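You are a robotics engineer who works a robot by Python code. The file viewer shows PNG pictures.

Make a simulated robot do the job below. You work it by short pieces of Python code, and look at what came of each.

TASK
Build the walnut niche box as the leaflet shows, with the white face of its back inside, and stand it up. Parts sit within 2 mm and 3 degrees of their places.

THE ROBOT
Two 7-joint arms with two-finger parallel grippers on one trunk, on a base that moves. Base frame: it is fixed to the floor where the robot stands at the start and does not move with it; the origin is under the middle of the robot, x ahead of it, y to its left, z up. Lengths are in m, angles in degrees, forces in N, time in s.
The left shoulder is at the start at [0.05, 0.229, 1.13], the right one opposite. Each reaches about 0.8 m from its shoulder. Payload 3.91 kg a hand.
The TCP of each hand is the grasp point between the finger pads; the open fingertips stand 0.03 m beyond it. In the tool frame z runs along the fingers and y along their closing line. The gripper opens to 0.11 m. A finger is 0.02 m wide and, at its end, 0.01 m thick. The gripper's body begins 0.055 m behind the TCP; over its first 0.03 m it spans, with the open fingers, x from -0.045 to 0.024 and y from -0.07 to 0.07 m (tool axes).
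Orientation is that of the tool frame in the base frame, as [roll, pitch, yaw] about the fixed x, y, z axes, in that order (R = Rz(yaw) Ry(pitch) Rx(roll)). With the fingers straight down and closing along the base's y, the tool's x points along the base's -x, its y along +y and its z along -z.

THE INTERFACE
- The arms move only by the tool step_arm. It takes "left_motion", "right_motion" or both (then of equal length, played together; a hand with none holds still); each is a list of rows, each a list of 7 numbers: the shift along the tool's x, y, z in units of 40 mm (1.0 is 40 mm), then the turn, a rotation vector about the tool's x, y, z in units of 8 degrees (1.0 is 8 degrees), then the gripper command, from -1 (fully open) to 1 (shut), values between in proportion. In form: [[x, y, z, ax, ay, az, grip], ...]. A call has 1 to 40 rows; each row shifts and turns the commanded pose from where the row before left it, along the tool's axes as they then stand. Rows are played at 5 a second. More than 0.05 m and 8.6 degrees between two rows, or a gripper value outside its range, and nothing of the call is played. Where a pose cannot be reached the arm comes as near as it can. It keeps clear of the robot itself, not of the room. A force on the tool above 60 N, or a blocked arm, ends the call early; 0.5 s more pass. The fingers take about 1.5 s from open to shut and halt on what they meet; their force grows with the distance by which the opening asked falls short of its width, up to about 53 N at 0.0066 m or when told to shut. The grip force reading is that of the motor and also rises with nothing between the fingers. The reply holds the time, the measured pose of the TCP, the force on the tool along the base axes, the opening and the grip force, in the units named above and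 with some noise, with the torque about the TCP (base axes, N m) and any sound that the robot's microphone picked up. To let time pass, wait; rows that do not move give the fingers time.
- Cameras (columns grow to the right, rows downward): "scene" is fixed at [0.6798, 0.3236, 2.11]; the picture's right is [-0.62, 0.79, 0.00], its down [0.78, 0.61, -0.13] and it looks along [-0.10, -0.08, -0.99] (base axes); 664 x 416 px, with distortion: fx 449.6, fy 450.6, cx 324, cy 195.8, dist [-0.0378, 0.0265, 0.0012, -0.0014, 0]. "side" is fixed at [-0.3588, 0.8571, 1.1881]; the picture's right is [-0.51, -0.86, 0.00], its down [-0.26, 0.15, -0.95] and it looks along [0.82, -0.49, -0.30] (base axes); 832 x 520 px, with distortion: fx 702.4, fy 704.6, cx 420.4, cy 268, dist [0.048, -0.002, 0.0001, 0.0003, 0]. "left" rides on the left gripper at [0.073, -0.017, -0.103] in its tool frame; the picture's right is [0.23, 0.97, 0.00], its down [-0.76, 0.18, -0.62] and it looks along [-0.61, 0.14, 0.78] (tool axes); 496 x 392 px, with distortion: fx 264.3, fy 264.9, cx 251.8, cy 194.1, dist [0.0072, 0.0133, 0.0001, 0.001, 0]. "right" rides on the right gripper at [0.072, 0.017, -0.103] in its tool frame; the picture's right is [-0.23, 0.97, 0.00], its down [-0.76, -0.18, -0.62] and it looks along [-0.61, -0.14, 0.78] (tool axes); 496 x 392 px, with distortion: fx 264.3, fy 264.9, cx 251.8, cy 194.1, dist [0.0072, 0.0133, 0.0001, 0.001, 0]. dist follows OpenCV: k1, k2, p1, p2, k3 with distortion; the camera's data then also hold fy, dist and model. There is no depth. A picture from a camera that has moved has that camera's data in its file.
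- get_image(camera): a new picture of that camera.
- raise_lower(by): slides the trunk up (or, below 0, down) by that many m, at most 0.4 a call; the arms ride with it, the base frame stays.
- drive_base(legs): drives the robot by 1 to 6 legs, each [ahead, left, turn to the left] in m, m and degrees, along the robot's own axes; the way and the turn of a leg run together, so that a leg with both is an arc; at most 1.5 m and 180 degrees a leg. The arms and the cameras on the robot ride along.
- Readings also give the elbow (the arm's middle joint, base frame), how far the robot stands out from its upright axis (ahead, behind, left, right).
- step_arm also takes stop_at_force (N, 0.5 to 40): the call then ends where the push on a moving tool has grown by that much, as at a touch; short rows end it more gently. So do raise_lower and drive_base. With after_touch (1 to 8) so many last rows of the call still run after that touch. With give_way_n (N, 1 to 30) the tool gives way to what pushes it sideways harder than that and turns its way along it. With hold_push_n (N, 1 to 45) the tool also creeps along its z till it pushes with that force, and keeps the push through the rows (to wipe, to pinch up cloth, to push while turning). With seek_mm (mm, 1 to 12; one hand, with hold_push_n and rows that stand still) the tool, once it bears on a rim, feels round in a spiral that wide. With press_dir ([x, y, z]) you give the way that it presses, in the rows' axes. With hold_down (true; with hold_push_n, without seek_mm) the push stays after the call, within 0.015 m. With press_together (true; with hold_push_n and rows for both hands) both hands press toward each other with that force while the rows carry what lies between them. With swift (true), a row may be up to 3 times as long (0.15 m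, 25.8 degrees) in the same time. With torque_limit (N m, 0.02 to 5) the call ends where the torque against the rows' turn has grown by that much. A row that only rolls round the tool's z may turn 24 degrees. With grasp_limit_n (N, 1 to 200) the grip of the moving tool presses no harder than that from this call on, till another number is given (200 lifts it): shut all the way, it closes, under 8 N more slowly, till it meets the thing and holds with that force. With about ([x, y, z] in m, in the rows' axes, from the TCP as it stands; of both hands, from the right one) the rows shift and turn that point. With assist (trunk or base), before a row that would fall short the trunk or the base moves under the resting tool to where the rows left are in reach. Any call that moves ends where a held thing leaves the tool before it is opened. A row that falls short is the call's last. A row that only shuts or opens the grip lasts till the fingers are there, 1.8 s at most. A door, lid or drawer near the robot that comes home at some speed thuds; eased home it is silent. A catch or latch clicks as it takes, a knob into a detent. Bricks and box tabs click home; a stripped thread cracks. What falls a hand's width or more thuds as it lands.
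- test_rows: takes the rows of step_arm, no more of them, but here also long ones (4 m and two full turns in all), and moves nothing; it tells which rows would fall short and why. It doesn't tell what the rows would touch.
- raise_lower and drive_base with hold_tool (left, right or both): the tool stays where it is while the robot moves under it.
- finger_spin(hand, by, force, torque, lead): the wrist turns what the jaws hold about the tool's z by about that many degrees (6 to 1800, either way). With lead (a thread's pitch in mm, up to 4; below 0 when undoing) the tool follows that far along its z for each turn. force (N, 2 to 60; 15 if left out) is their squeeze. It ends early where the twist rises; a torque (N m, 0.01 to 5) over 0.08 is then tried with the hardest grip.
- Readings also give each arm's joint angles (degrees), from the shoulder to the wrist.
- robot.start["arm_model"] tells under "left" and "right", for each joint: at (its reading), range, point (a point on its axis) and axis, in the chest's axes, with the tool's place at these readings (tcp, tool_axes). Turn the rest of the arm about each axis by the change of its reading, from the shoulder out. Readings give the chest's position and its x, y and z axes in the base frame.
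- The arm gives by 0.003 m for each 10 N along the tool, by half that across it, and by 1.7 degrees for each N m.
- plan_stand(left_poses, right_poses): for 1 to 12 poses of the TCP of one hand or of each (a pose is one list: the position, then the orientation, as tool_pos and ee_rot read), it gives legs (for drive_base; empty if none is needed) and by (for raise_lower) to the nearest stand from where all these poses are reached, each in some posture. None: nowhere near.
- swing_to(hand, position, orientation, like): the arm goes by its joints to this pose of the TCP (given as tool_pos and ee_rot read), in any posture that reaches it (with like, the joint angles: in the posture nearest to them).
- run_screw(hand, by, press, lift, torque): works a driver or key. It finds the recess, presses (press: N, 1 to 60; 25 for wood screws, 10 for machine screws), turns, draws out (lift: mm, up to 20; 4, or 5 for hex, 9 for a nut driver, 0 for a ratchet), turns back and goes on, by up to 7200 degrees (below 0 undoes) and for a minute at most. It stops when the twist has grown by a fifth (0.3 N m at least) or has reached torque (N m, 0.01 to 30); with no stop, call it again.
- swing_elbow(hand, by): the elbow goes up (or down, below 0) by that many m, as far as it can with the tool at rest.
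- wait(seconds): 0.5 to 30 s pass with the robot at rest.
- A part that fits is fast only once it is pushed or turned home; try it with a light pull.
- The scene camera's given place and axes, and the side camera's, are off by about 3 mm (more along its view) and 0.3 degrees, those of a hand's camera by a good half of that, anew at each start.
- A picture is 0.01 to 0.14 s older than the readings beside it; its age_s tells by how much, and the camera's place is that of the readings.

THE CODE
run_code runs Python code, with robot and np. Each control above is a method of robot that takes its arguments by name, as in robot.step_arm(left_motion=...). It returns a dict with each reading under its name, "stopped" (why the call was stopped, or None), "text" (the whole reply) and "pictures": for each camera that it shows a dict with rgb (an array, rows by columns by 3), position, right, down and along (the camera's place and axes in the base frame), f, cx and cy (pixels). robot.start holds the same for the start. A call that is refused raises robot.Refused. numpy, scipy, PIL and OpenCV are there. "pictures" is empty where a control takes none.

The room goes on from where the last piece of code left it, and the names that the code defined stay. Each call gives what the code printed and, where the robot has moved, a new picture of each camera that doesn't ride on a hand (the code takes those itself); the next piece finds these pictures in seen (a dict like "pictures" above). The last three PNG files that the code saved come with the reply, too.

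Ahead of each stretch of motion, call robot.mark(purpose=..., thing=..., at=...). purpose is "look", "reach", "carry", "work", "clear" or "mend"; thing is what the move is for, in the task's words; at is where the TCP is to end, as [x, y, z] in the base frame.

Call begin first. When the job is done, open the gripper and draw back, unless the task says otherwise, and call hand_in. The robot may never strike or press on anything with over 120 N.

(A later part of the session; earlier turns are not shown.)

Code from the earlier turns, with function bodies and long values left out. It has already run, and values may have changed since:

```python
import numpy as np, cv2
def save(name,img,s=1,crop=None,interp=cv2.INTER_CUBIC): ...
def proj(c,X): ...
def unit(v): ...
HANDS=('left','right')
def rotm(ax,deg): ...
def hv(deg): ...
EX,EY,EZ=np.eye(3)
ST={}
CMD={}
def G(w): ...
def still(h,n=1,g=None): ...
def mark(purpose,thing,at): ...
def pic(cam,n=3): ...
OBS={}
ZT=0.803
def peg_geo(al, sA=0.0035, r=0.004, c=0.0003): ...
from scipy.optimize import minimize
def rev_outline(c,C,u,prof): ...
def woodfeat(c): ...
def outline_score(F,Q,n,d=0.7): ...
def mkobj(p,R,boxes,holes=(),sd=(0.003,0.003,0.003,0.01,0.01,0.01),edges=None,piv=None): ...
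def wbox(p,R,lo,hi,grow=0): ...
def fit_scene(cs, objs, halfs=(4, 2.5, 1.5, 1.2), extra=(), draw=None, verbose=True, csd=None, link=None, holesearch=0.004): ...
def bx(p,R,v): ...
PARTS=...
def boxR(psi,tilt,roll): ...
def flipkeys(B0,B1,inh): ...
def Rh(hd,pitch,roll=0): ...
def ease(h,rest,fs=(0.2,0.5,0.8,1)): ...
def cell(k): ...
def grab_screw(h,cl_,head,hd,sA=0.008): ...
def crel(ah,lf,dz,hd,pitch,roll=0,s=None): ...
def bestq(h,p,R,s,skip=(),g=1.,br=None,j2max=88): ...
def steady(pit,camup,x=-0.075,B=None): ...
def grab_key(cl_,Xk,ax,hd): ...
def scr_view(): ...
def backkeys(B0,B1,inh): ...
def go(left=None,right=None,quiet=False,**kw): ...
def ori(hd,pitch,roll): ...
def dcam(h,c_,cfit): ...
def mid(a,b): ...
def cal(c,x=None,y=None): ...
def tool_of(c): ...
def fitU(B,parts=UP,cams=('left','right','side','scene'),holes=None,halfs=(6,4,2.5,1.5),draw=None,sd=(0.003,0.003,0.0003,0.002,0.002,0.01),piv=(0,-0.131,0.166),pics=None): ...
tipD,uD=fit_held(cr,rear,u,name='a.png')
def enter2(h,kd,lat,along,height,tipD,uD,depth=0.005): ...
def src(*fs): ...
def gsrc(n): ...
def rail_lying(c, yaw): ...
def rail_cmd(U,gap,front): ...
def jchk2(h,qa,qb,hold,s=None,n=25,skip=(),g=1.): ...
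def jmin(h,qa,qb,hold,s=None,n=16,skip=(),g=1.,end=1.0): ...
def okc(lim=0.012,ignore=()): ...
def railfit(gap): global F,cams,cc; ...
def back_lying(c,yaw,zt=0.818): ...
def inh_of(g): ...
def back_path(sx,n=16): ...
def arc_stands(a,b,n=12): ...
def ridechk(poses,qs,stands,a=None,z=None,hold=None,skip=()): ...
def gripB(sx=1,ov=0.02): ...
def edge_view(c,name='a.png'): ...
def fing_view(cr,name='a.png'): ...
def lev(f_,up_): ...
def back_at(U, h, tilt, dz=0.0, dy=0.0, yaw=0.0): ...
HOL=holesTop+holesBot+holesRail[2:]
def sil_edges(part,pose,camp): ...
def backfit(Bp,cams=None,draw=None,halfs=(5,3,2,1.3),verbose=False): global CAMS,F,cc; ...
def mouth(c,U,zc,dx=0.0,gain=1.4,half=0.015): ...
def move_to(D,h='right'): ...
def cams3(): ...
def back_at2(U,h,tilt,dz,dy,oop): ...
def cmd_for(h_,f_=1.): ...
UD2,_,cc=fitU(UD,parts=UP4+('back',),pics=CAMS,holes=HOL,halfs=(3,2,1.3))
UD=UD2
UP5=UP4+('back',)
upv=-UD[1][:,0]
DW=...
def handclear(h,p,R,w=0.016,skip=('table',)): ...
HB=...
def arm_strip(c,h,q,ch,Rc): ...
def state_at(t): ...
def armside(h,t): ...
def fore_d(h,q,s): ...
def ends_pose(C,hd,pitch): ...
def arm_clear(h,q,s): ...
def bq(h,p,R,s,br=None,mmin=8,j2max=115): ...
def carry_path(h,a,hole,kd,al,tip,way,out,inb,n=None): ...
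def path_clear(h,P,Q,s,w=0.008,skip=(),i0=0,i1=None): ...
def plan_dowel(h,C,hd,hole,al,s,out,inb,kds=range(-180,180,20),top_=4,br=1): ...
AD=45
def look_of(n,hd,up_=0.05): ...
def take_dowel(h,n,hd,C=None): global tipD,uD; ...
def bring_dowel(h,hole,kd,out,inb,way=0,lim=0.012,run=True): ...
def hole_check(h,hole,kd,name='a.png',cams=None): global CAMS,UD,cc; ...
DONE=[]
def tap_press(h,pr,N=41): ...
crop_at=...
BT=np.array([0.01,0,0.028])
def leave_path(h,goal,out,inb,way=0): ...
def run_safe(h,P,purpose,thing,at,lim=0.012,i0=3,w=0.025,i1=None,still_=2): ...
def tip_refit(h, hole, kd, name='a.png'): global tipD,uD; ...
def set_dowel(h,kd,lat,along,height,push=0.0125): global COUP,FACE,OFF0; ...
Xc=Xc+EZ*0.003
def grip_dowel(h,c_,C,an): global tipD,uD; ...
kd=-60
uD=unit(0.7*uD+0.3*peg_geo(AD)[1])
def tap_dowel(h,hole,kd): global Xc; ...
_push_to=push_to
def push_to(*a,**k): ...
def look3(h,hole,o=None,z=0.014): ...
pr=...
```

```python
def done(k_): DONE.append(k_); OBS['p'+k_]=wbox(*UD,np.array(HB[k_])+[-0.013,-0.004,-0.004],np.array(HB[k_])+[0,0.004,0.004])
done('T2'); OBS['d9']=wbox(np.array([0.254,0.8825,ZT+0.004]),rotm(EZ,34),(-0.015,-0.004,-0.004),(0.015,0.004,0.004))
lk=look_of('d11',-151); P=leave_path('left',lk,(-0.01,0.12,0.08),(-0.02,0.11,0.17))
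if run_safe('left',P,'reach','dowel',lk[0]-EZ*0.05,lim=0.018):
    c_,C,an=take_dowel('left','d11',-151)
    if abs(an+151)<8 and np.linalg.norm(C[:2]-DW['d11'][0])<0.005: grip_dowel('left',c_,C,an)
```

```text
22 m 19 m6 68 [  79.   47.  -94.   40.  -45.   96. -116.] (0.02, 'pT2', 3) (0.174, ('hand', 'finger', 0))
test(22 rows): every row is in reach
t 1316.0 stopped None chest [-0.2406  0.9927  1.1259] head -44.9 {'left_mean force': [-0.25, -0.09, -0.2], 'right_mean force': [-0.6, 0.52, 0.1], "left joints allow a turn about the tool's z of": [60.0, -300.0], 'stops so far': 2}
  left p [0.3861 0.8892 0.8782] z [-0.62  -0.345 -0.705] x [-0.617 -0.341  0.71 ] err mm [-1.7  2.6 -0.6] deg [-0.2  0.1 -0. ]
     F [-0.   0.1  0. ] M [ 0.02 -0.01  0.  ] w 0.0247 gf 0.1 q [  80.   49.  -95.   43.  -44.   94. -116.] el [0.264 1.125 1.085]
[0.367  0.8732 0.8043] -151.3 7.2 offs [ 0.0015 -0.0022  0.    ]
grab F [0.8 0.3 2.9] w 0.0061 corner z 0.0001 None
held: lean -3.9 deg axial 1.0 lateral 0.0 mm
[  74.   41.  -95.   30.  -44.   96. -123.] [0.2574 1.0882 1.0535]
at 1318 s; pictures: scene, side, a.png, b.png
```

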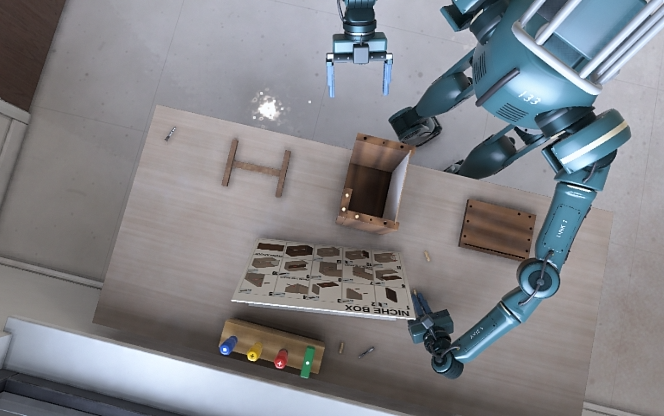

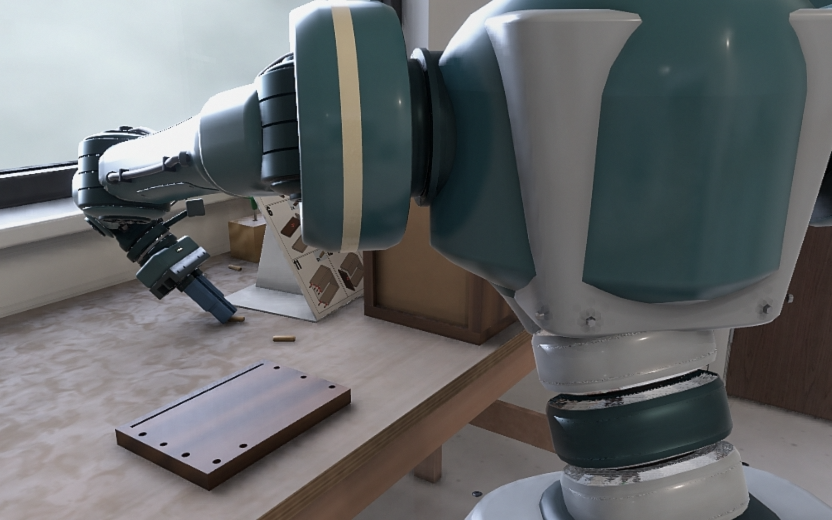

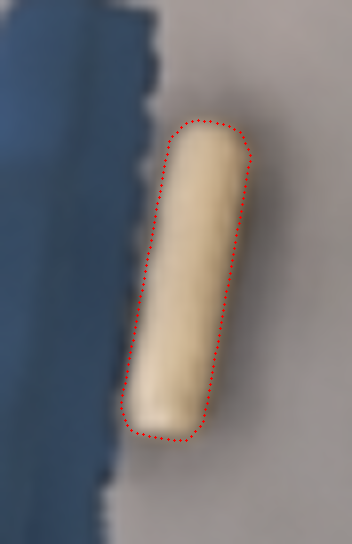

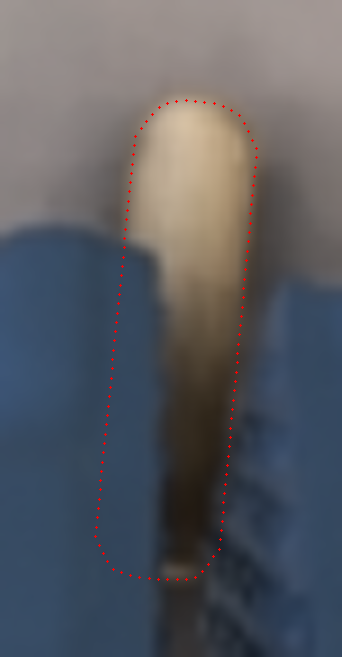

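```python
kd=-70
def proud_of(c,hole,L0=12):
    Hn=bx(*UD,HB[hole]); Fw=woodfeat(c); prof=lambda Lp:[(0,0.004),(Lp-0.0018,0.004),(Lp,0.0029)]
    def f(x):
        Qp,n=rev_outline(c,Hn+np.array([x[0],x[1],0])*1e-3,upv,prof(x[2]*1e-3)); return -outline_score(Fw,Qp,n)+0.1*(x[0]**2+x[1]**2)
    r=min((minimize(f,[0,0,l],method='Nelder-Mead',options=dict(xatol=0.02,fatol=1e-4,initial_simplex=np.array([0,0,l])+np.vstack([np.zeros(3),0.6*np.eye(3)]))) for l in (L0-1.5,L0,L0+1.5)),key=lambda r:r.fun); return r.x.round(1)
if bring_dowel('left','T1',kd,(-0.02,0.12,0.2),(0,0.08,0.12),lim=0.018):
    d=hole_check('left','T1',kd,cams=('left','right','scene')); lah=tip_refit('left','T1',kd); print([(k_,proud_of(cc[0],k_)) for k_ in DONE])
```

```text
21 m 19 m6 72 [ 105.   50.  -80.  115. -102.   72. -135.] (0.037, 'foot', 0) (0.216, ('hand', 'finger', 20))
test(21 rows): every row is in reach
t 1323.2 stopped None chest [-0.2405  0.9924  1.1257] head -44.9 {'left_mean force': [0.5, -0.48, -0.62], 'right_mean force': [-0.09, 0.17, 0.34], "left joints allow a turn about the tool's z of": [30.0, -310.0], 'stops so far': 2}
  left p [0.2067 0.7358 1.1336] z [ 0.247 -0.663 -0.707] x [-0.243  0.664 -0.707] err mm [-2.   0.7 -0.8] deg [ 0.  -0.1  0.3]
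     F [ 0.1 -0.4  0.8] M [ 0.03 -0.01  0.02] w 0.0061 gf 53.6 q [ 111.   50.  -87.  116. -100.   68. -134.] el [0.254 1.139 1.202]
U moved [-0.5  0.2 -0.2] [0.   0.02 0.03] sd [0.5 0.5 0.2] [0.02 0.02 0.04]
 cams [('left', [-0.6, 0.6, 1.1]), ('right', [1.7, -0.3, 1.4]), ('scene', [-1.3, -0.7, 0.3])]
 fits [('left', 'U', 90, 0.5), ('right', 'U', 104, 0.9), ('scene', 'U', 62, 0.7)]
lat 2.0 along 2.4 h 12.8 hole seen [ 0.3 -0.1  0. ] r 0.0038 ct 94 axis [-0.061 -0.022 -0.998]
refit ['left', 'right'] [-0.   0.3 -0.1  0.1 -0.1] lat 1.7 along 2.5 h 12.6 axis [-0.06  -0.023 -0.998]
[('R1', array([ 0. , -0.1, 11.5])), ('R2', array([-0.1, -0.2, 12.1])), ('T2', array([ 0.2, -0.2, 10.4]))]
at 1323 s; pictures: scene, side, b.png, a.png
```

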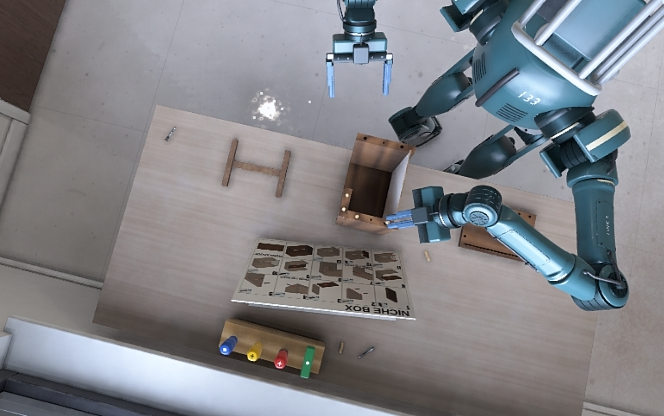

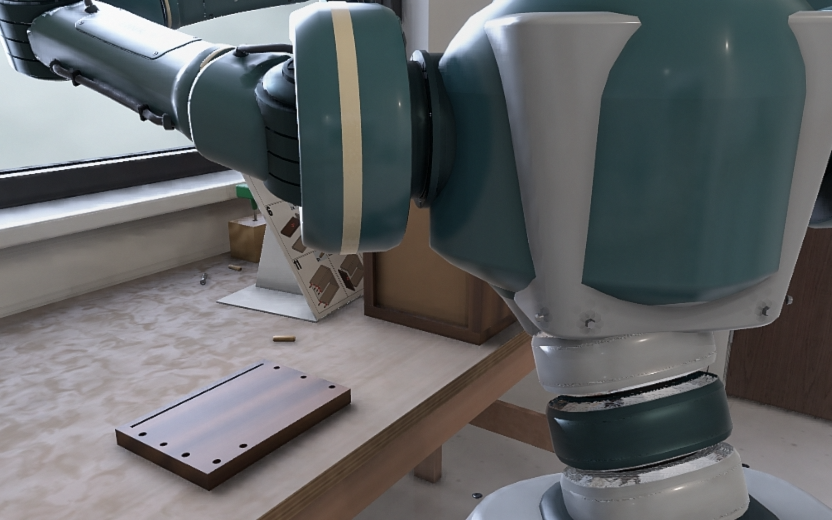

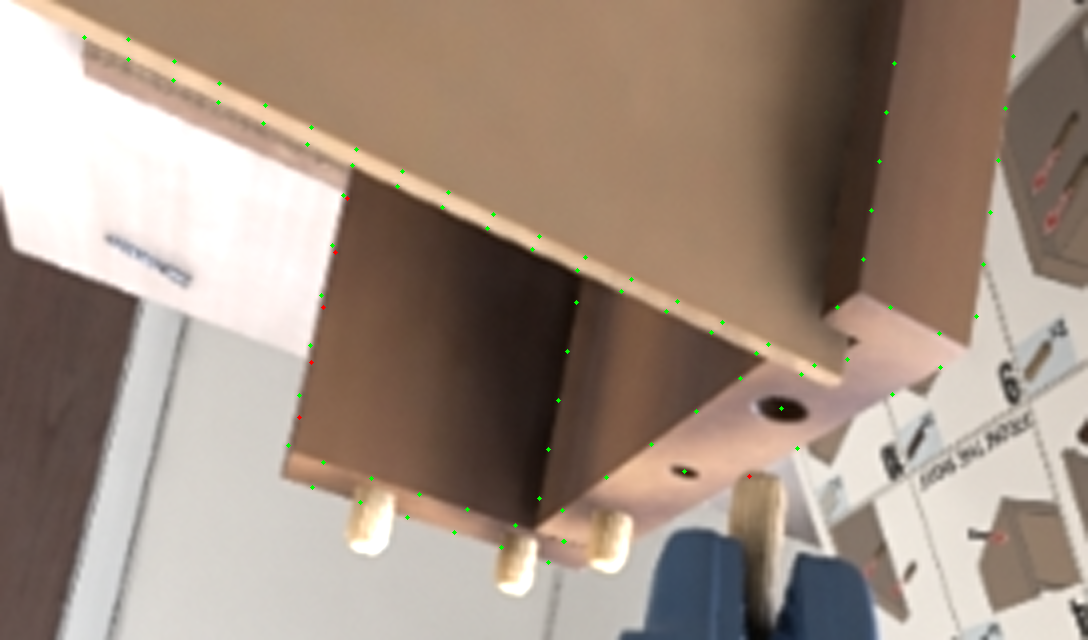

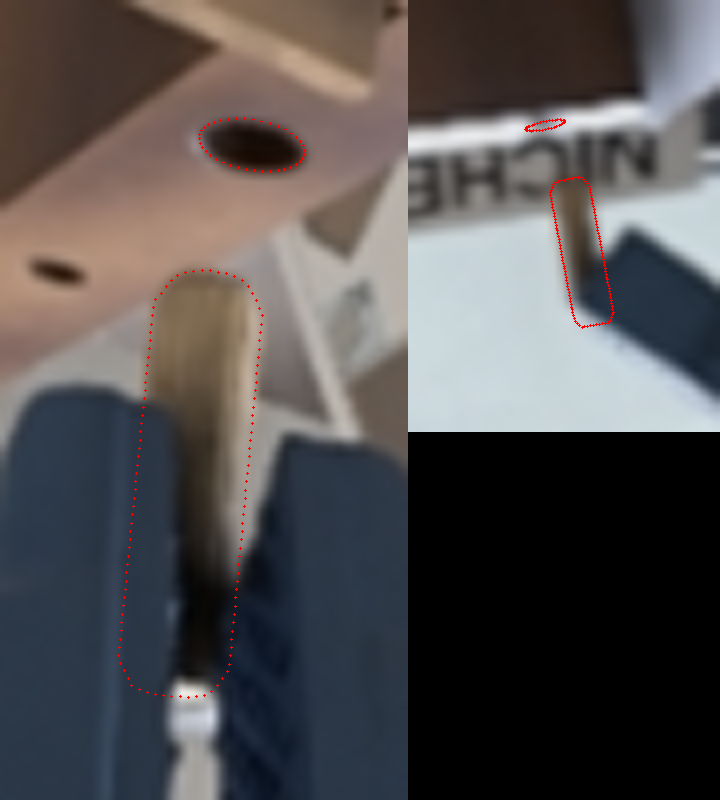

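```python
if set_dowel('left',kd,1.8,2.3,12.6): pr=tap_dowel('left','T1',kd)
look3('left','T1','right')
```

```text
F [-1.1  3.3  1.8] in 3.6 err [-0.4  2.8  0.6]
F [ 0.4  0.9 13. ] p [0.2058 0.7351 1.1113] M [-0.31 -0.01  0.03] w 0.0061 cmd [0.2083 0.7336 1.1044] None {}
depth 9.8
coupling mm/10N [0.19 0.   0.  ]
proud by hand 20.5, with force 21.5
at 1328 s; pictures: scene, side, a.png
```

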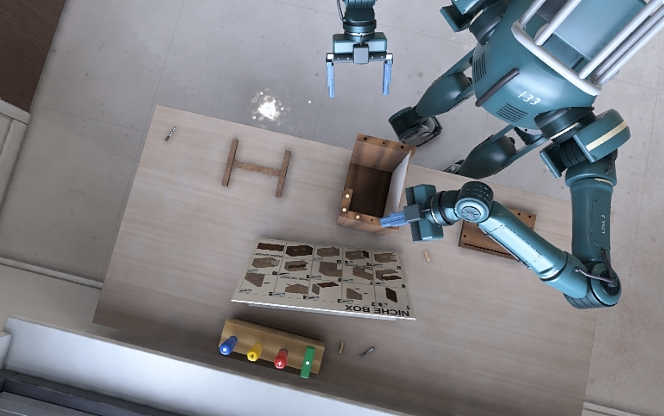

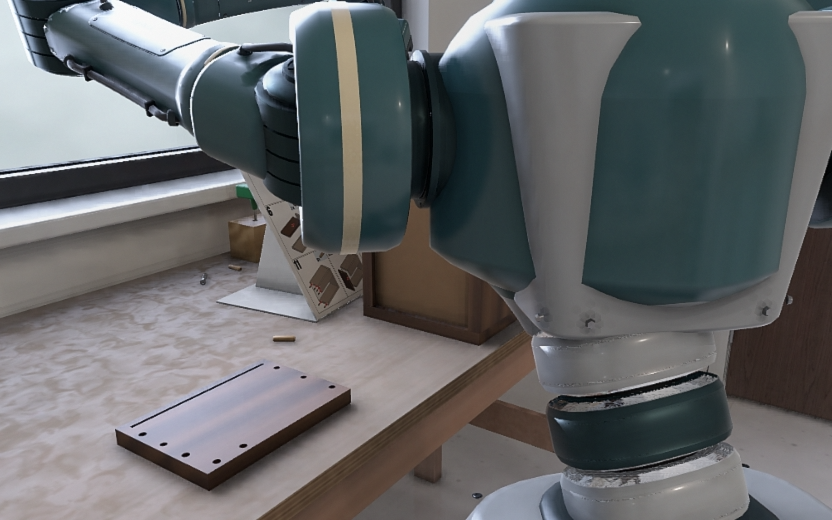

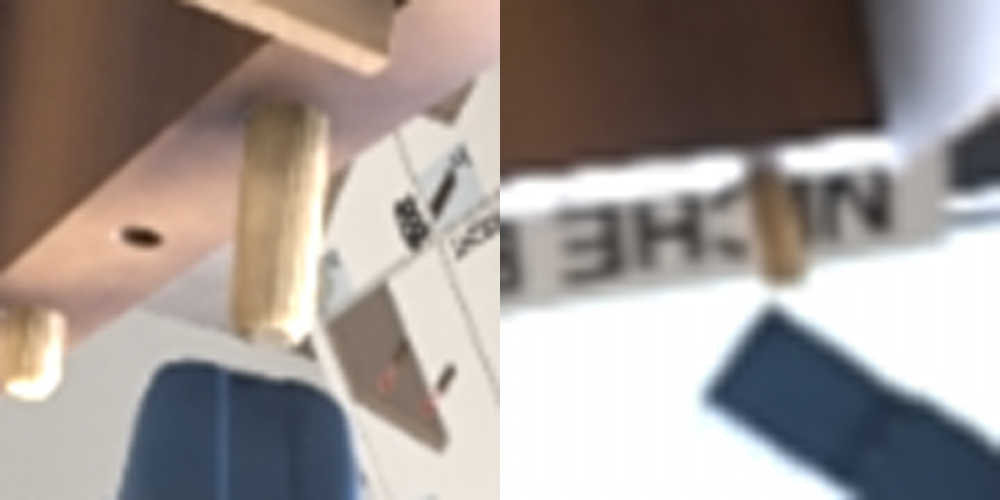

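```python
Xc=Xc-hv(kd)*0.002; COUP=np.array([0.00005,-0.00002,0]); go(left=[(Xc+EZ*0.002,CMD['left'][1],1.)],quiet=True)
tap_press('left',pr,N=41)
def corner_h(h,hole):
    cs_=[pic(n,4) for n in HANDS]; i=HANDS.index(h)
    A=mkobj(*UD,[PARTS[n] for n in UP5],holes=[x for x in HOL if not any(np.allclose(x[0],HB[k]) for k in DONE+[hole])],piv=HB[hole],sd=(0.001,0.001,0.0002,0.001,0.001,0.003))
    Ff,cc_=fit_scene(cs_,{'U':A},halfs=(3,2,1.3),verbose=False); c=cc_[i]; c0_=cal(cs_[i]); tp,tR=tool_of(cs_[i])
    Q=np.array([c[k] for k in('right','down','along')]).T@np.array([c0_[k] for k in('right','down','along')]); X=c['position']+Q@(tp+tR@BT-c0_['position'])
    d=X-bx(*Ff['U'],HB[hole]); print('corner over hole',(d*1e3).round(1)); return cs_[i]
c1=corner_h('left','T1'); push_to('left',0.0045,n=2); c2=corner_h('left','T1')
Hn=bx(*UD,HB['T1']); uv=proj(cal(c1),Hn+EZ*0.006).astype(int)
save('a.png',np.hstack([cv2.resize(c['rgb'][uv[1]-25:uv[1]+25,uv[0]-25:uv[0]+25],None,fx=12,fy=12,interpolation=cv2.INTER_CUBIC) for c in (c1,c2)]).clip(0,255))
```

```text
F [ 0.2  3.5 27.1] proud 17.4 M [-0.31 -0.17  0.06] None
F [-2.4  5.5 39.5] p [0.2084 0.728  1.1193] M [-0.45 -0.21  0.02] w 0.0 cmd [0.2133 0.7242 1.0942] None {}
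k 0.62 proud 11.8
corner over hole [-1.4  2.9 12.1]
F [-3.9  8.9 41.7] p [0.2089 0.7332 1.1143] M [-0.33 -0.23  0.01] w 0.0 cmd [0.2133 0.7242 1.0897] None {}
corner over hole [-2.4  7.8  6.5]
at 1333 s; pictures: scene, side, a.png
```

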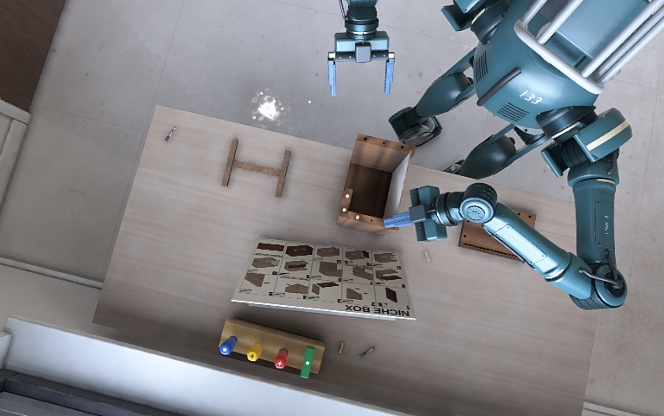

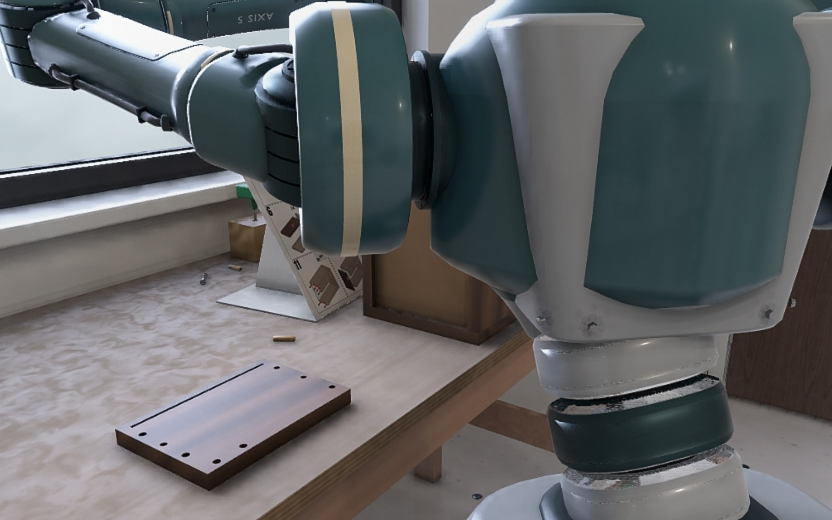

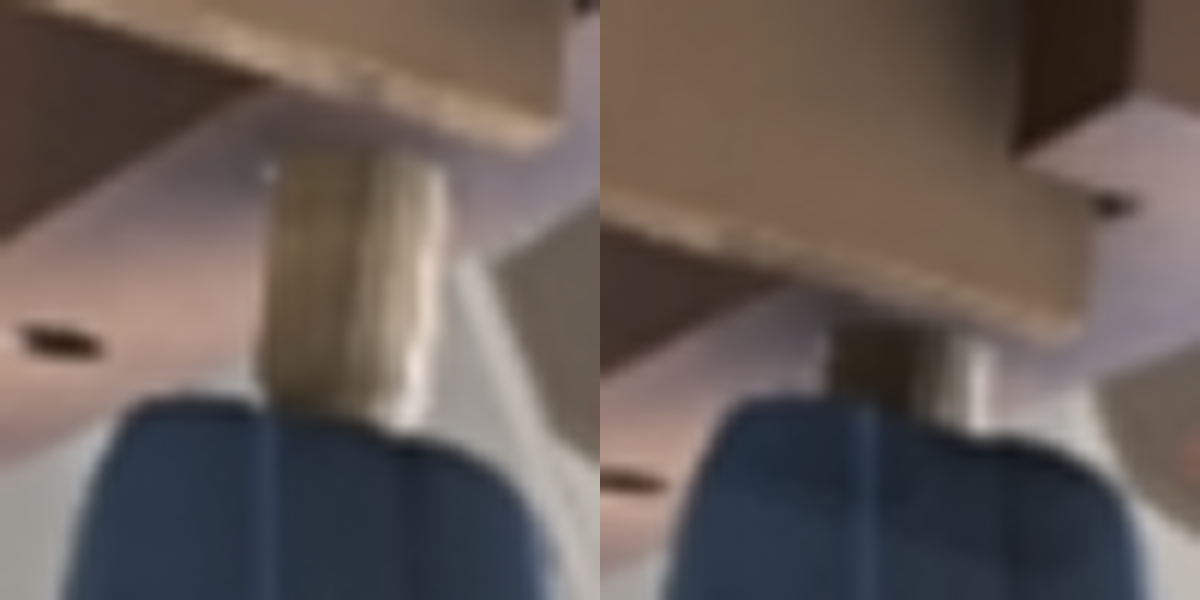

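```python
done('T1'); OBS.pop('d9')
lk=look_of('d9',-146); P=leave_path('left',lk,(-0.0,0.10,0.08),(0.0,0.05,0.17))
P[0]=(P[0][0]+[-0.001,0.002,0],)+P[0][1:]
if run_safe('left',P,'reach','dowel',lk[0]-EZ*0.05,lim=0.012):
    c_,C,an=take_dowel('left','d9',-146)
    if abs(an+146)<8 and np.linalg.norm(C[:2]-DW['d9'][0])<0.005: grip_dowel('left',c_,C,an)
```

```text
23 m 27 m6 67 [ 74.  67. -90.  87. -49.  74. -94.] (0.023, 'U4', 3) (0.209, ('hand', 'finger', 0))
test(23 rows): every row is in reach
t 1337.9 stopped None chest [-0.2399  0.9914  1.124 ] head -44.9 {'left_mean force': [0.44, -0.11, -0.59], 'right_mean force': [0.29, -0.06, 0.05], "left joints allow a turn about the tool's z of": [80.0, -280.0], 'stops so far': 2}
  left p [0.2728 0.898  0.8799] z [-0.584 -0.395 -0.71 ] x [-0.587 -0.399  0.705] err mm [-1.9  1.5  1.1] deg [ 0.2 -0.1  0.2]
     F [-0.1  0.4  0.6] M [-0.01  0.02  0.  ] w 0.0246 gf 0.0 q [  82.   68. -100.   88.  -45.   71.  -96.] el [0.246 1.226 1.101]
[0.2539 0.8823 0.8043] -145.9 6.7 offs [ 0.0021 -0.0008 -0.0003]
grab F [ 0.6 -0.5  1.9] w 0.0061 corner z -0.0009 None
held: lean -0.5 deg axial 0.5 lateral 0.1 mm
[  76.   65. -101.   83.  -44.   67. -102.] [0.2519 1.2094 1.0876]
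at 1340 s; pictures: scene, side, a.png, b.png
```

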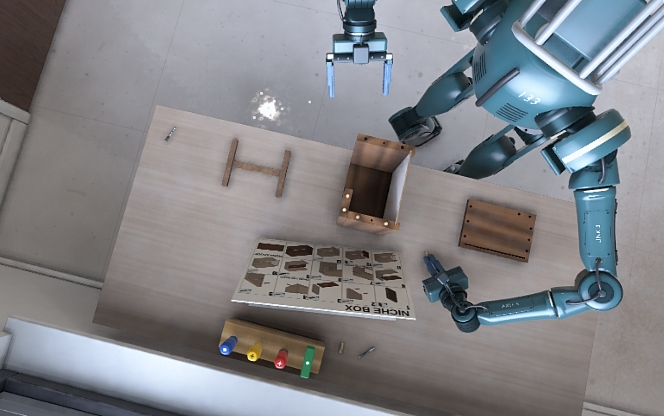

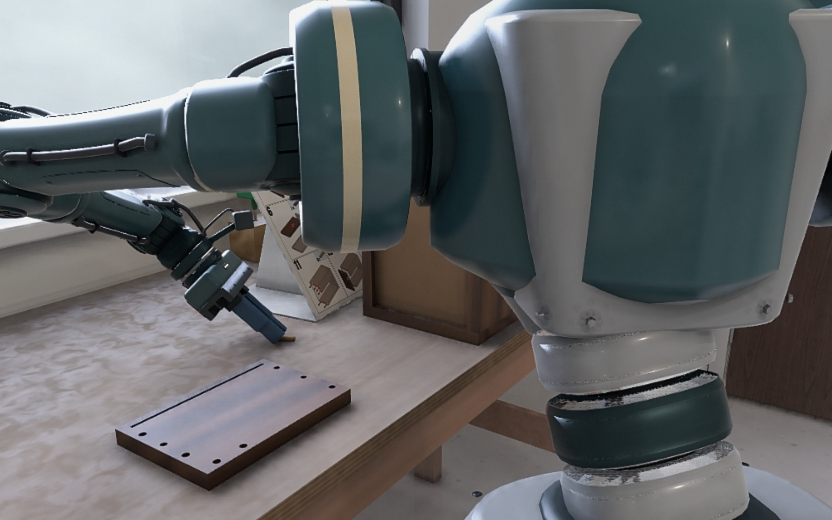

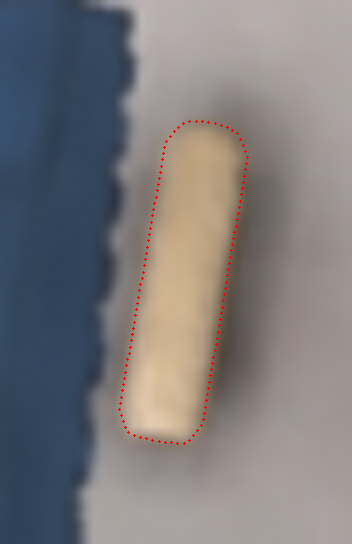

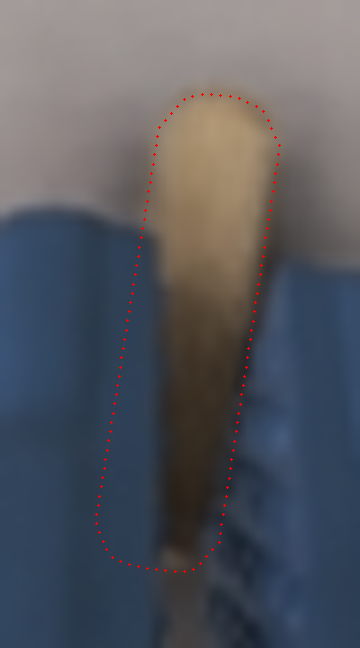

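```python
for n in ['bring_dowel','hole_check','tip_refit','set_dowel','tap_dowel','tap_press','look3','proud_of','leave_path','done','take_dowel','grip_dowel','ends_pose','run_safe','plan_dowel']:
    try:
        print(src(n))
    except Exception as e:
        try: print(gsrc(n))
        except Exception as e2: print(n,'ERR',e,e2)
```

```text
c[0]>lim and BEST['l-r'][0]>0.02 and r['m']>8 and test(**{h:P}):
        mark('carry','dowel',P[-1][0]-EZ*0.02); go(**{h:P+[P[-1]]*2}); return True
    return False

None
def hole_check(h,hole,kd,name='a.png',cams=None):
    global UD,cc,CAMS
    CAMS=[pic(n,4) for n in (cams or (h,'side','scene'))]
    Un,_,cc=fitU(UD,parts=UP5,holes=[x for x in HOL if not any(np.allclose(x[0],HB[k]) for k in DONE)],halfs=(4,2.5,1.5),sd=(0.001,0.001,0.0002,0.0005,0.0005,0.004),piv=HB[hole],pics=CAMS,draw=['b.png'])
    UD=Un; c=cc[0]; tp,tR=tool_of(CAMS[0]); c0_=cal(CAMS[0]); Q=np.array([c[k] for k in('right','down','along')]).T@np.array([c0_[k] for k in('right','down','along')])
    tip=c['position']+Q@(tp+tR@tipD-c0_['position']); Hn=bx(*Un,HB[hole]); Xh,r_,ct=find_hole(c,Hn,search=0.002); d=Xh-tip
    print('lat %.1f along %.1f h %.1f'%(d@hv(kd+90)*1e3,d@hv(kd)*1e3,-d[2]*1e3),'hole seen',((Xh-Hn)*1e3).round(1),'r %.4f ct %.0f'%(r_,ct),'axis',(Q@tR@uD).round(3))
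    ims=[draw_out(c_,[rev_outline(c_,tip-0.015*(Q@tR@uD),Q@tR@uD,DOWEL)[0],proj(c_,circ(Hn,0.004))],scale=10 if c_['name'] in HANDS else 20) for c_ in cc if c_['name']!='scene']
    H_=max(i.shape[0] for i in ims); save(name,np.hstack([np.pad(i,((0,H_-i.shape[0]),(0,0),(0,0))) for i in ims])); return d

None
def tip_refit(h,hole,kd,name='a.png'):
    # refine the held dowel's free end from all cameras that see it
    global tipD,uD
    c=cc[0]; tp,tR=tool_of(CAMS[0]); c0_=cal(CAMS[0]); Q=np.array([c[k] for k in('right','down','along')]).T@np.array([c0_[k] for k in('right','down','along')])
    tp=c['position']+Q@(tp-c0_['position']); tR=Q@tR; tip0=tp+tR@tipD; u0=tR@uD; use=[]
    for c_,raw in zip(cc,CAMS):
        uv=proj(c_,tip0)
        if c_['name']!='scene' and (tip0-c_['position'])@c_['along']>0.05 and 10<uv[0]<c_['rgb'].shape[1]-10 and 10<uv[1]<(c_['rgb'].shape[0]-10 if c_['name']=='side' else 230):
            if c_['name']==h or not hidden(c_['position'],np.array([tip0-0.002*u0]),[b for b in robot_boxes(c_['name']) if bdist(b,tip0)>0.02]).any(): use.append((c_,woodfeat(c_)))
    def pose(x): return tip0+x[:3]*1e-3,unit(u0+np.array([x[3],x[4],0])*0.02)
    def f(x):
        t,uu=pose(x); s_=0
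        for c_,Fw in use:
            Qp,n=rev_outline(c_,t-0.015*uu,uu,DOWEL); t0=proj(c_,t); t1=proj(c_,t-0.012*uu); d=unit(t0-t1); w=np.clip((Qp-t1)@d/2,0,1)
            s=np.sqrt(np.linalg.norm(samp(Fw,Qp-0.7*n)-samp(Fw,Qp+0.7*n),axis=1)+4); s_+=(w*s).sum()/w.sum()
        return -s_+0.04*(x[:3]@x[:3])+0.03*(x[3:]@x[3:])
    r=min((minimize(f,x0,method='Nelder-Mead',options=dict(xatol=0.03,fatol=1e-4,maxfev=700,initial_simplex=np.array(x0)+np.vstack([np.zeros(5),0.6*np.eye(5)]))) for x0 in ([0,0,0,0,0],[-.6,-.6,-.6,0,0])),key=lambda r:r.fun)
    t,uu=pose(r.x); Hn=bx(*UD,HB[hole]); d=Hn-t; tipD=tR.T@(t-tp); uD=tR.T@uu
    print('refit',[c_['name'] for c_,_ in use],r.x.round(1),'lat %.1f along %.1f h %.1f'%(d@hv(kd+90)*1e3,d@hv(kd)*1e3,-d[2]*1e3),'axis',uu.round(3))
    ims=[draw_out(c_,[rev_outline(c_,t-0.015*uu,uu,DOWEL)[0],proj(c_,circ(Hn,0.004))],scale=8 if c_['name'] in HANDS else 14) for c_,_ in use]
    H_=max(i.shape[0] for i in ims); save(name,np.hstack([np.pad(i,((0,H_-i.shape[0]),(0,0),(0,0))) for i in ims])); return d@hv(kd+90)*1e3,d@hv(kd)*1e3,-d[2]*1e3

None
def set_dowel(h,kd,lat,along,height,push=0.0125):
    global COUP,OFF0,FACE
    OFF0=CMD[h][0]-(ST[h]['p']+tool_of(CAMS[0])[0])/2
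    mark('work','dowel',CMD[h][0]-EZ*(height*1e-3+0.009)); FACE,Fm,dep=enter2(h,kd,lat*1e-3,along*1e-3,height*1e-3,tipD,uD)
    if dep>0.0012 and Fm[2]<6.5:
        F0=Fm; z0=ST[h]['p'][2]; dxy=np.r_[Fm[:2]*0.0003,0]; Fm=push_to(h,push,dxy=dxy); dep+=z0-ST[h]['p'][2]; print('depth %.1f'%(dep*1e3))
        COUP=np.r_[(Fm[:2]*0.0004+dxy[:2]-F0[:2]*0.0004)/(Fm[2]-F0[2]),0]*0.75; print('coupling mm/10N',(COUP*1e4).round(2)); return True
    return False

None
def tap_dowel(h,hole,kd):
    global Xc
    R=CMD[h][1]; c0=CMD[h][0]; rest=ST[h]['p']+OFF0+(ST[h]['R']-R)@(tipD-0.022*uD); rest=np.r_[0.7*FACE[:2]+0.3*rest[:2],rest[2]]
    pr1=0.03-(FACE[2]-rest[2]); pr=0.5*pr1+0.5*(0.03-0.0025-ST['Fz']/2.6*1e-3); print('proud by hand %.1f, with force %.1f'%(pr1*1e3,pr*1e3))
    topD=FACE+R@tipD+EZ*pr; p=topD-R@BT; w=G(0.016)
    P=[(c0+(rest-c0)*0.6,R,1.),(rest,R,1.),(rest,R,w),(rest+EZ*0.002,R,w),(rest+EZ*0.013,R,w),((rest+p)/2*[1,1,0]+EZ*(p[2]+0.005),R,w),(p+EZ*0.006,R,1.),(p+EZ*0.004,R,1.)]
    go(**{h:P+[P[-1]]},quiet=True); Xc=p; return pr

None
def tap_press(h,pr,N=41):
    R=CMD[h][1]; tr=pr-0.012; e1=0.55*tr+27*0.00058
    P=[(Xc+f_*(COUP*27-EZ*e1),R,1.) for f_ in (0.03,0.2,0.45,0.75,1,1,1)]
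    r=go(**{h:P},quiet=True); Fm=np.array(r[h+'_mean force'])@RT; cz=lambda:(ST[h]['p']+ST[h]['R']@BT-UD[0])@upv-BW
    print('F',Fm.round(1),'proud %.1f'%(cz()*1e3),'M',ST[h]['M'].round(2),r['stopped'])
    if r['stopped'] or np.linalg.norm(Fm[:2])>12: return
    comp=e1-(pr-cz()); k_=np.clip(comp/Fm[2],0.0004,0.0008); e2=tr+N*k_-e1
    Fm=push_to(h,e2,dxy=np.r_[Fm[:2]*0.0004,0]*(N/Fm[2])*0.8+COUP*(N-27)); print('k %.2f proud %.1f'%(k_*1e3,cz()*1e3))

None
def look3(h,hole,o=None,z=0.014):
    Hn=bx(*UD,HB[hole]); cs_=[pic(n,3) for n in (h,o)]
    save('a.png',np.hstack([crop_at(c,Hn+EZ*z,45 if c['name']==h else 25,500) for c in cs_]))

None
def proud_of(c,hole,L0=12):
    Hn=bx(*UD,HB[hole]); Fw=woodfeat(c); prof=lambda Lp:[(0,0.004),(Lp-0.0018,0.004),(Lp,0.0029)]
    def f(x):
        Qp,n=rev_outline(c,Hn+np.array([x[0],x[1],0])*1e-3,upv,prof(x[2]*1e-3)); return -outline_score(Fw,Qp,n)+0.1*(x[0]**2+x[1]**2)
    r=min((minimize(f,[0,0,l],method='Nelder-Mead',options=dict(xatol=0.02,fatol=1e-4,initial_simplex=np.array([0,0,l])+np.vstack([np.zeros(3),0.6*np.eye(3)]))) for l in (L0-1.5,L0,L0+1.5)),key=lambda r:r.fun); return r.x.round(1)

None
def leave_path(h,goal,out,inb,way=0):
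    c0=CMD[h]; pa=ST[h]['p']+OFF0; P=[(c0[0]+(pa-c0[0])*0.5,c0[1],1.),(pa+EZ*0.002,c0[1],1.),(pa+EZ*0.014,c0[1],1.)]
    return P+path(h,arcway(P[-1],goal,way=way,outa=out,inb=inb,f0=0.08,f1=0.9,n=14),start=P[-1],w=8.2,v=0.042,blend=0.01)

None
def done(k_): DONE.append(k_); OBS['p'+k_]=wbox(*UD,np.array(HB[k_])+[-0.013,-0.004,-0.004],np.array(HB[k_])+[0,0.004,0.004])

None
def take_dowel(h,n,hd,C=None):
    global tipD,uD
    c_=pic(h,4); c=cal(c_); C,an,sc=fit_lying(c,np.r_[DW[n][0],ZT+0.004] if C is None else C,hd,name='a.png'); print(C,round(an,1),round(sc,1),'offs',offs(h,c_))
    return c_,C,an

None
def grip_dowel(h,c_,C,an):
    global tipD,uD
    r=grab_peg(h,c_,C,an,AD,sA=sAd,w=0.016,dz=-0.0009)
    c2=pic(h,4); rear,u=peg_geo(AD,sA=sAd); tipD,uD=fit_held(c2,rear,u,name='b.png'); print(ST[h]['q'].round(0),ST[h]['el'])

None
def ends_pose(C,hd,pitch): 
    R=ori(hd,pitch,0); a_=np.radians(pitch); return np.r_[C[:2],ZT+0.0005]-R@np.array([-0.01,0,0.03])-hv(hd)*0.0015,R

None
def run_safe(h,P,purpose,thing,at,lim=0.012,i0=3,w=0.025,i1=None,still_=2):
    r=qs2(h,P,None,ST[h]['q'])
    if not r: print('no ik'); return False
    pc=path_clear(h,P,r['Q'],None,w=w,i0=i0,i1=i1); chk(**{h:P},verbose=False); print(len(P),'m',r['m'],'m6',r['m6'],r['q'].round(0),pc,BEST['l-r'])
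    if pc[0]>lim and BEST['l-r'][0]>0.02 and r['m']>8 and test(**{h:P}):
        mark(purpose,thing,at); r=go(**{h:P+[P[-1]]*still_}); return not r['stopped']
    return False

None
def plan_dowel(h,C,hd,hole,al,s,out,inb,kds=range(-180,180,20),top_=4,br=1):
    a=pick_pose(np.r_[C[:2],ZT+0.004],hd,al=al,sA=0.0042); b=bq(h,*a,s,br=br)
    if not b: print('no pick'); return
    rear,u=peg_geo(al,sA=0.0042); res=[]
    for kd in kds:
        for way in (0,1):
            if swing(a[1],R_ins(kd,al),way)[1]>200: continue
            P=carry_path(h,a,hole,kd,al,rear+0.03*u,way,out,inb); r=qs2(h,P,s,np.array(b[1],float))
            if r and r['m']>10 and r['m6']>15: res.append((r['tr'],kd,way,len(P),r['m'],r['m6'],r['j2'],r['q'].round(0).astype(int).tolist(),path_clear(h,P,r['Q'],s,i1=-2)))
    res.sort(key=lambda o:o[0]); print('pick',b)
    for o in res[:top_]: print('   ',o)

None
at 1340 s; pictures: none, as the robot has not moved
```

```python
kd=-95
ok=bring_dowel('left','B1',kd,(-0.02,0.05,0.25),(0,0.06,0.11))
print(ok)
if ok:
    d=hole_check('left','B1',kd,cams=('left','right','scene'))
    lat,al_,hh=tip_refit('left','B1',kd,name='c.png')
```

```text
23 m 15 m6 69 [ 106.   39.  -75.  129.  -95.   69. -133.] (0.031, 'leaflet', 1) (0.103, ('finger', 'finger', 22))
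test(23 rows): every row is in reach
t 1345.3 stopped None chest [-0.2398  0.9917  1.1248] head -44.9 {'left_mean force': [0.07, -0.27, -0.07], 'right_mean force': [0.03, 0.02, -0.36], "left joints allow a turn about the tool's z of": [40.0, -300.0], 'stops so far': 2}
  left p [0.0347 0.7385 1.1327] z [-0.059 -0.703 -0.708] x [ 0.061  0.706 -0.706] err mm [-0.5  1.  -1.3] deg [ 0.1 -0.1  0.1]
     F [ 0.7 -0.4  0.1] M [-0.   -0.03  0.  ] w 0.0061 gf 52.9 q [ 115.   40.  -83.  129.  -92.   62. -132.] el [0.25  1.096 1.234]
True
U moved [ 1.2  1.5 -0.1] [0.02 0.02 0.22] sd [0.5 0.5 0.2] [0.02 0.02 0.04]
 cams [('left', [-1.4, -0.9, -0.2]), ('right', [1.2, 0.2, 0.6]), ('scene', [-0.9, -0.3, 0.6])]
 fits [('left', 'U', 97, 0.5), ('right', 'U', 102, 0.8), ('scene', 'U', 61, 0.7)]
lat 2.8 along -1.6 h 11.2 hole seen [ 0.3 -0.   0. ] r 0.0036 ct 61 axis [-0.007  0.001 -1.   ]
refit ['left'] [ 0.   0.1 -0.3 -0.2 -0. ] lat 2.5 along -1.5 h 10.9 axis [-0.011  0.001 -1.   ]
at 1345 s; pictures: scene, side, b.png, a.png, c.png
```

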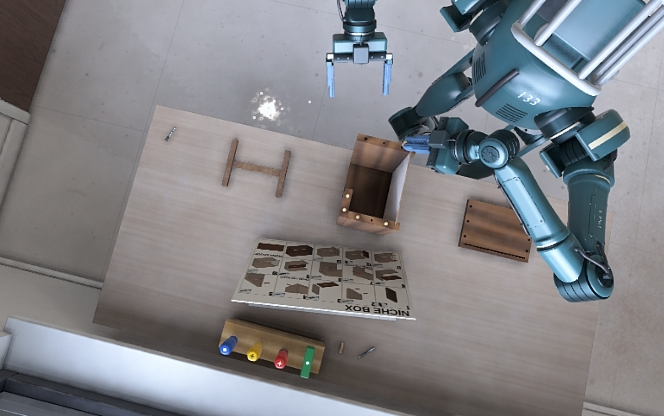

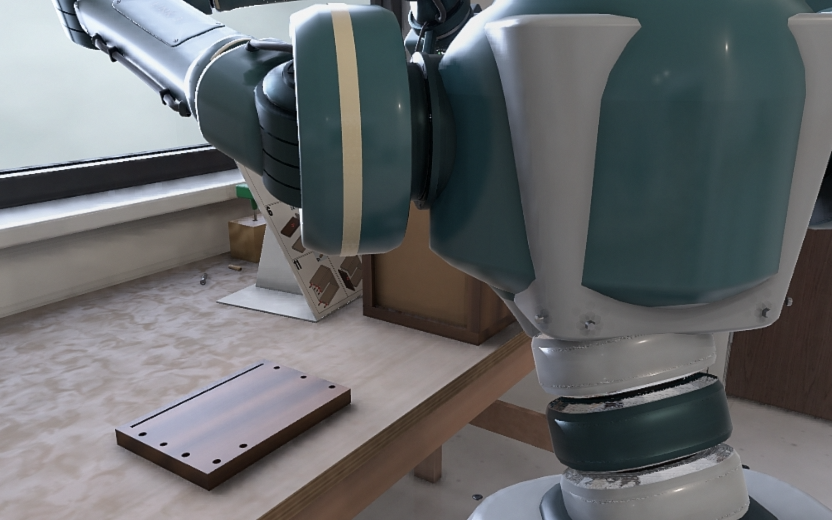

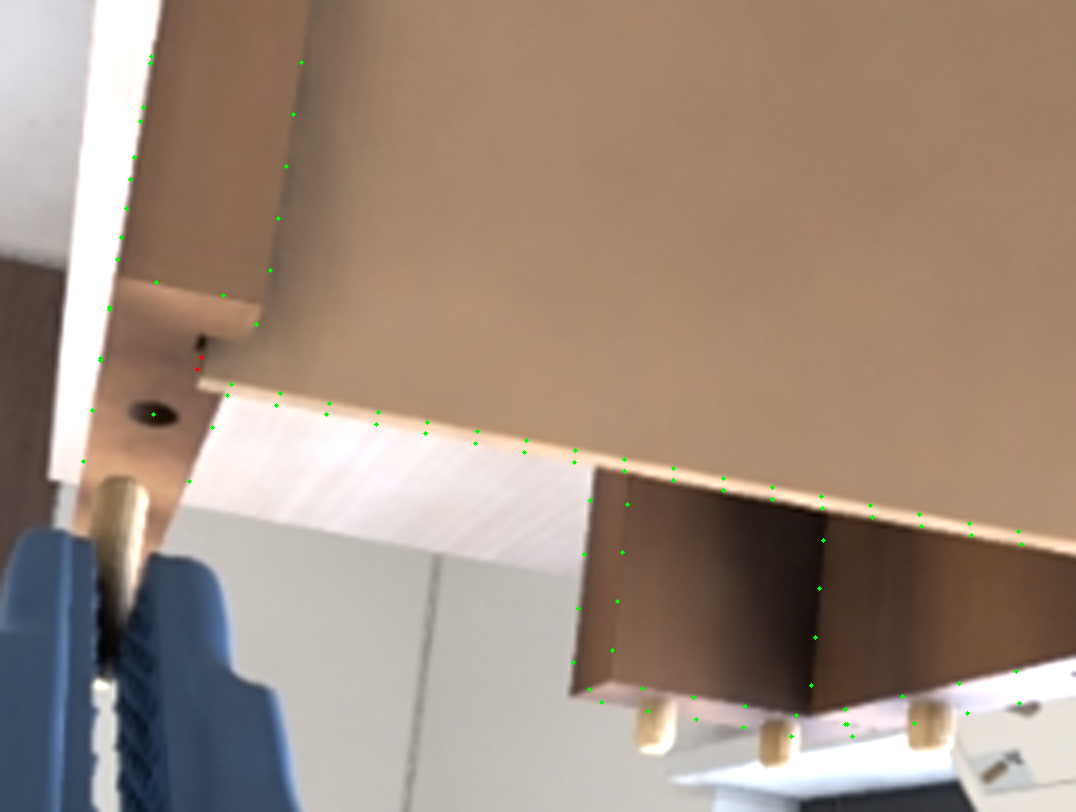

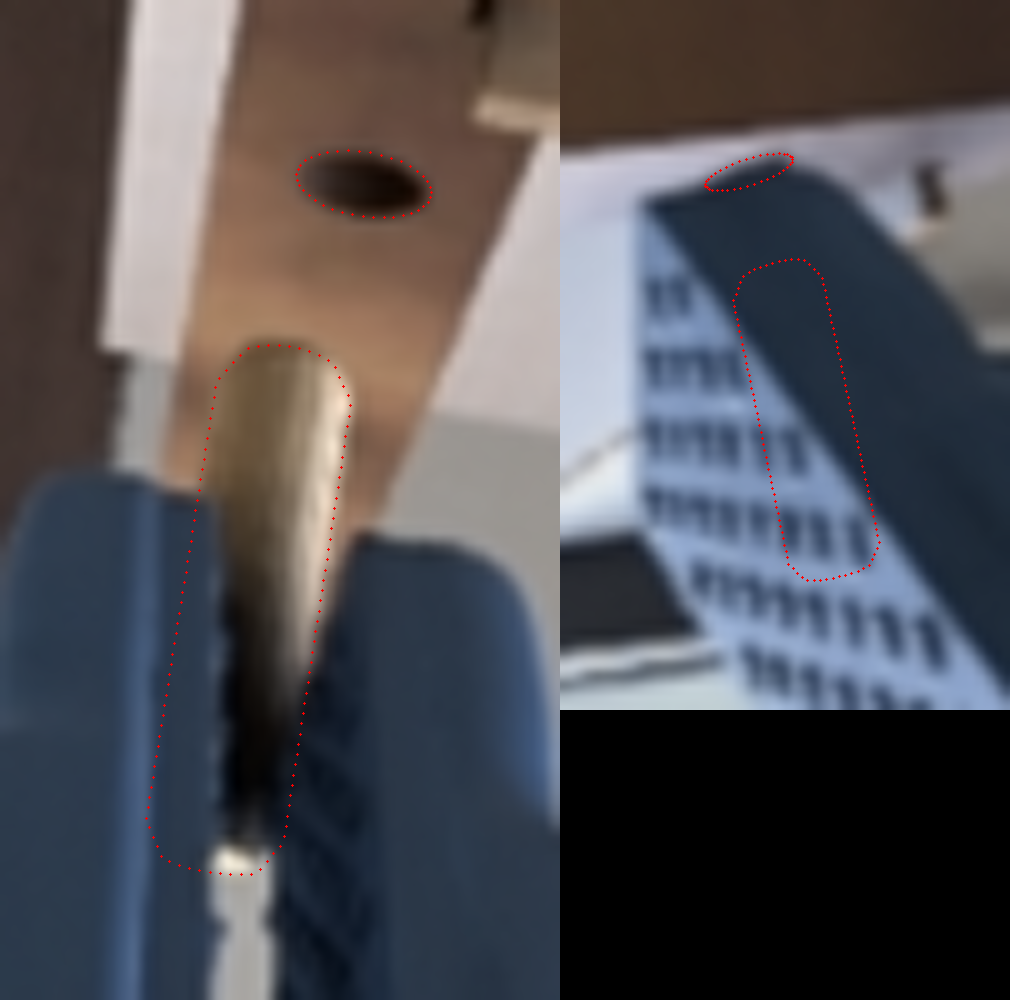

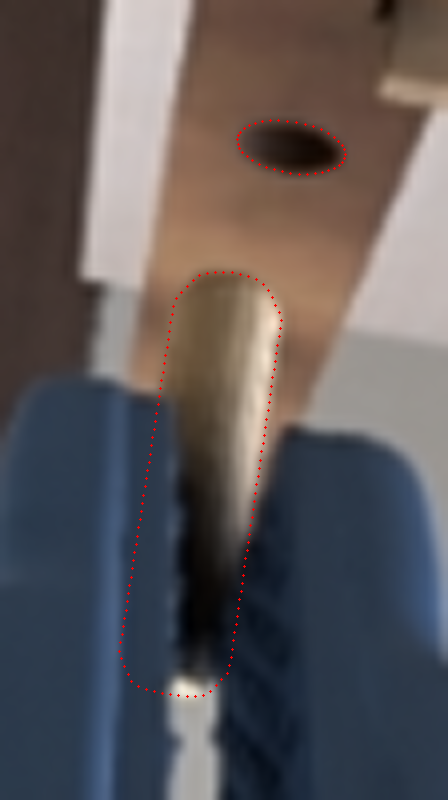

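```python
ok=set_dowel('left',kd,2.6,-1.5,10.9); print(ok); look3('left','B1','right')
```

```text
F [ 1.9 -1.9  2.2] in 2.8 err [-0.7 -1.1  0.5]
F [-1.3 -1.2  9.7] p [0.036  0.7392 1.1106] M [-0.24  0.13 -0.01] w 0.0061 cmd [0.038  0.7383 1.1057] None {}
depth 10.9
coupling mm/10N [-0.73 -0.28  0.  ]
True
at 1348 s; pictures: scene, side, a.png
```

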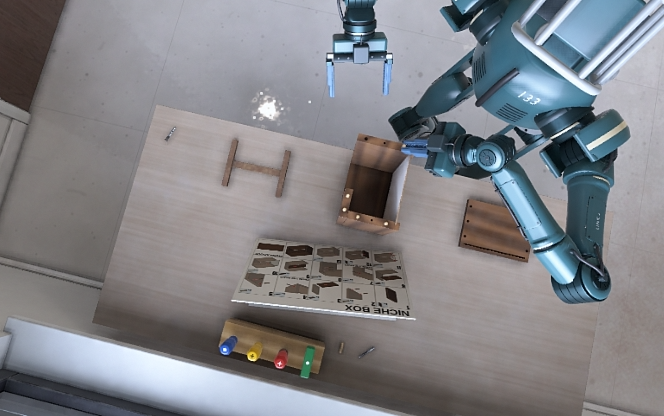

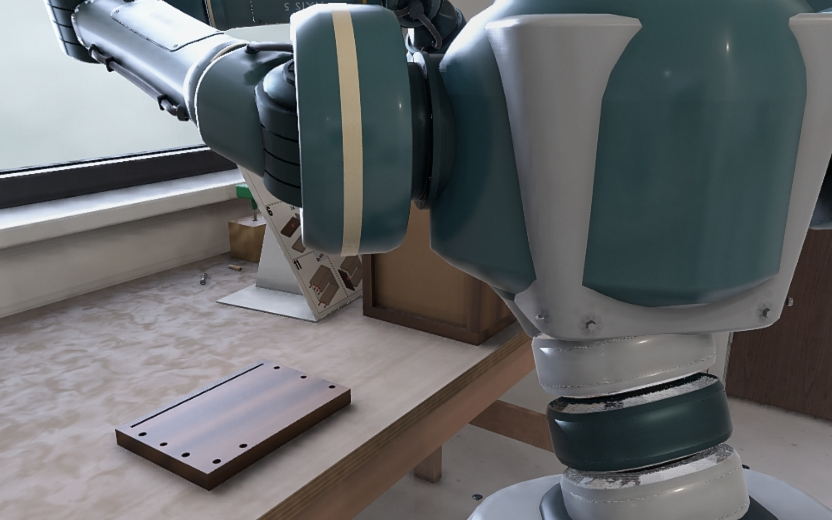

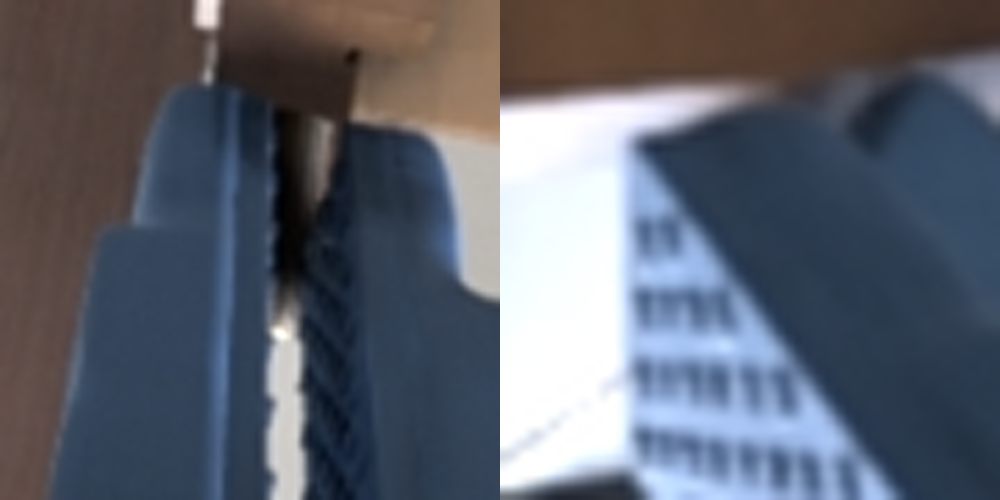

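```python
pr=tap_dowel('left','B1',kd); look3('left','B1','right'); 
for n in ('left','right'):
    c=cal(pic(n,3)); print(n,proud_of(c,'B1',pr*1e3))
```

```text
proud by hand 19.0, with force 21.4
left [ 0.8  0.5 25.7]
right [ 0. -1. 14.]
at 1351 s; pictures: scene, side, a.png
```

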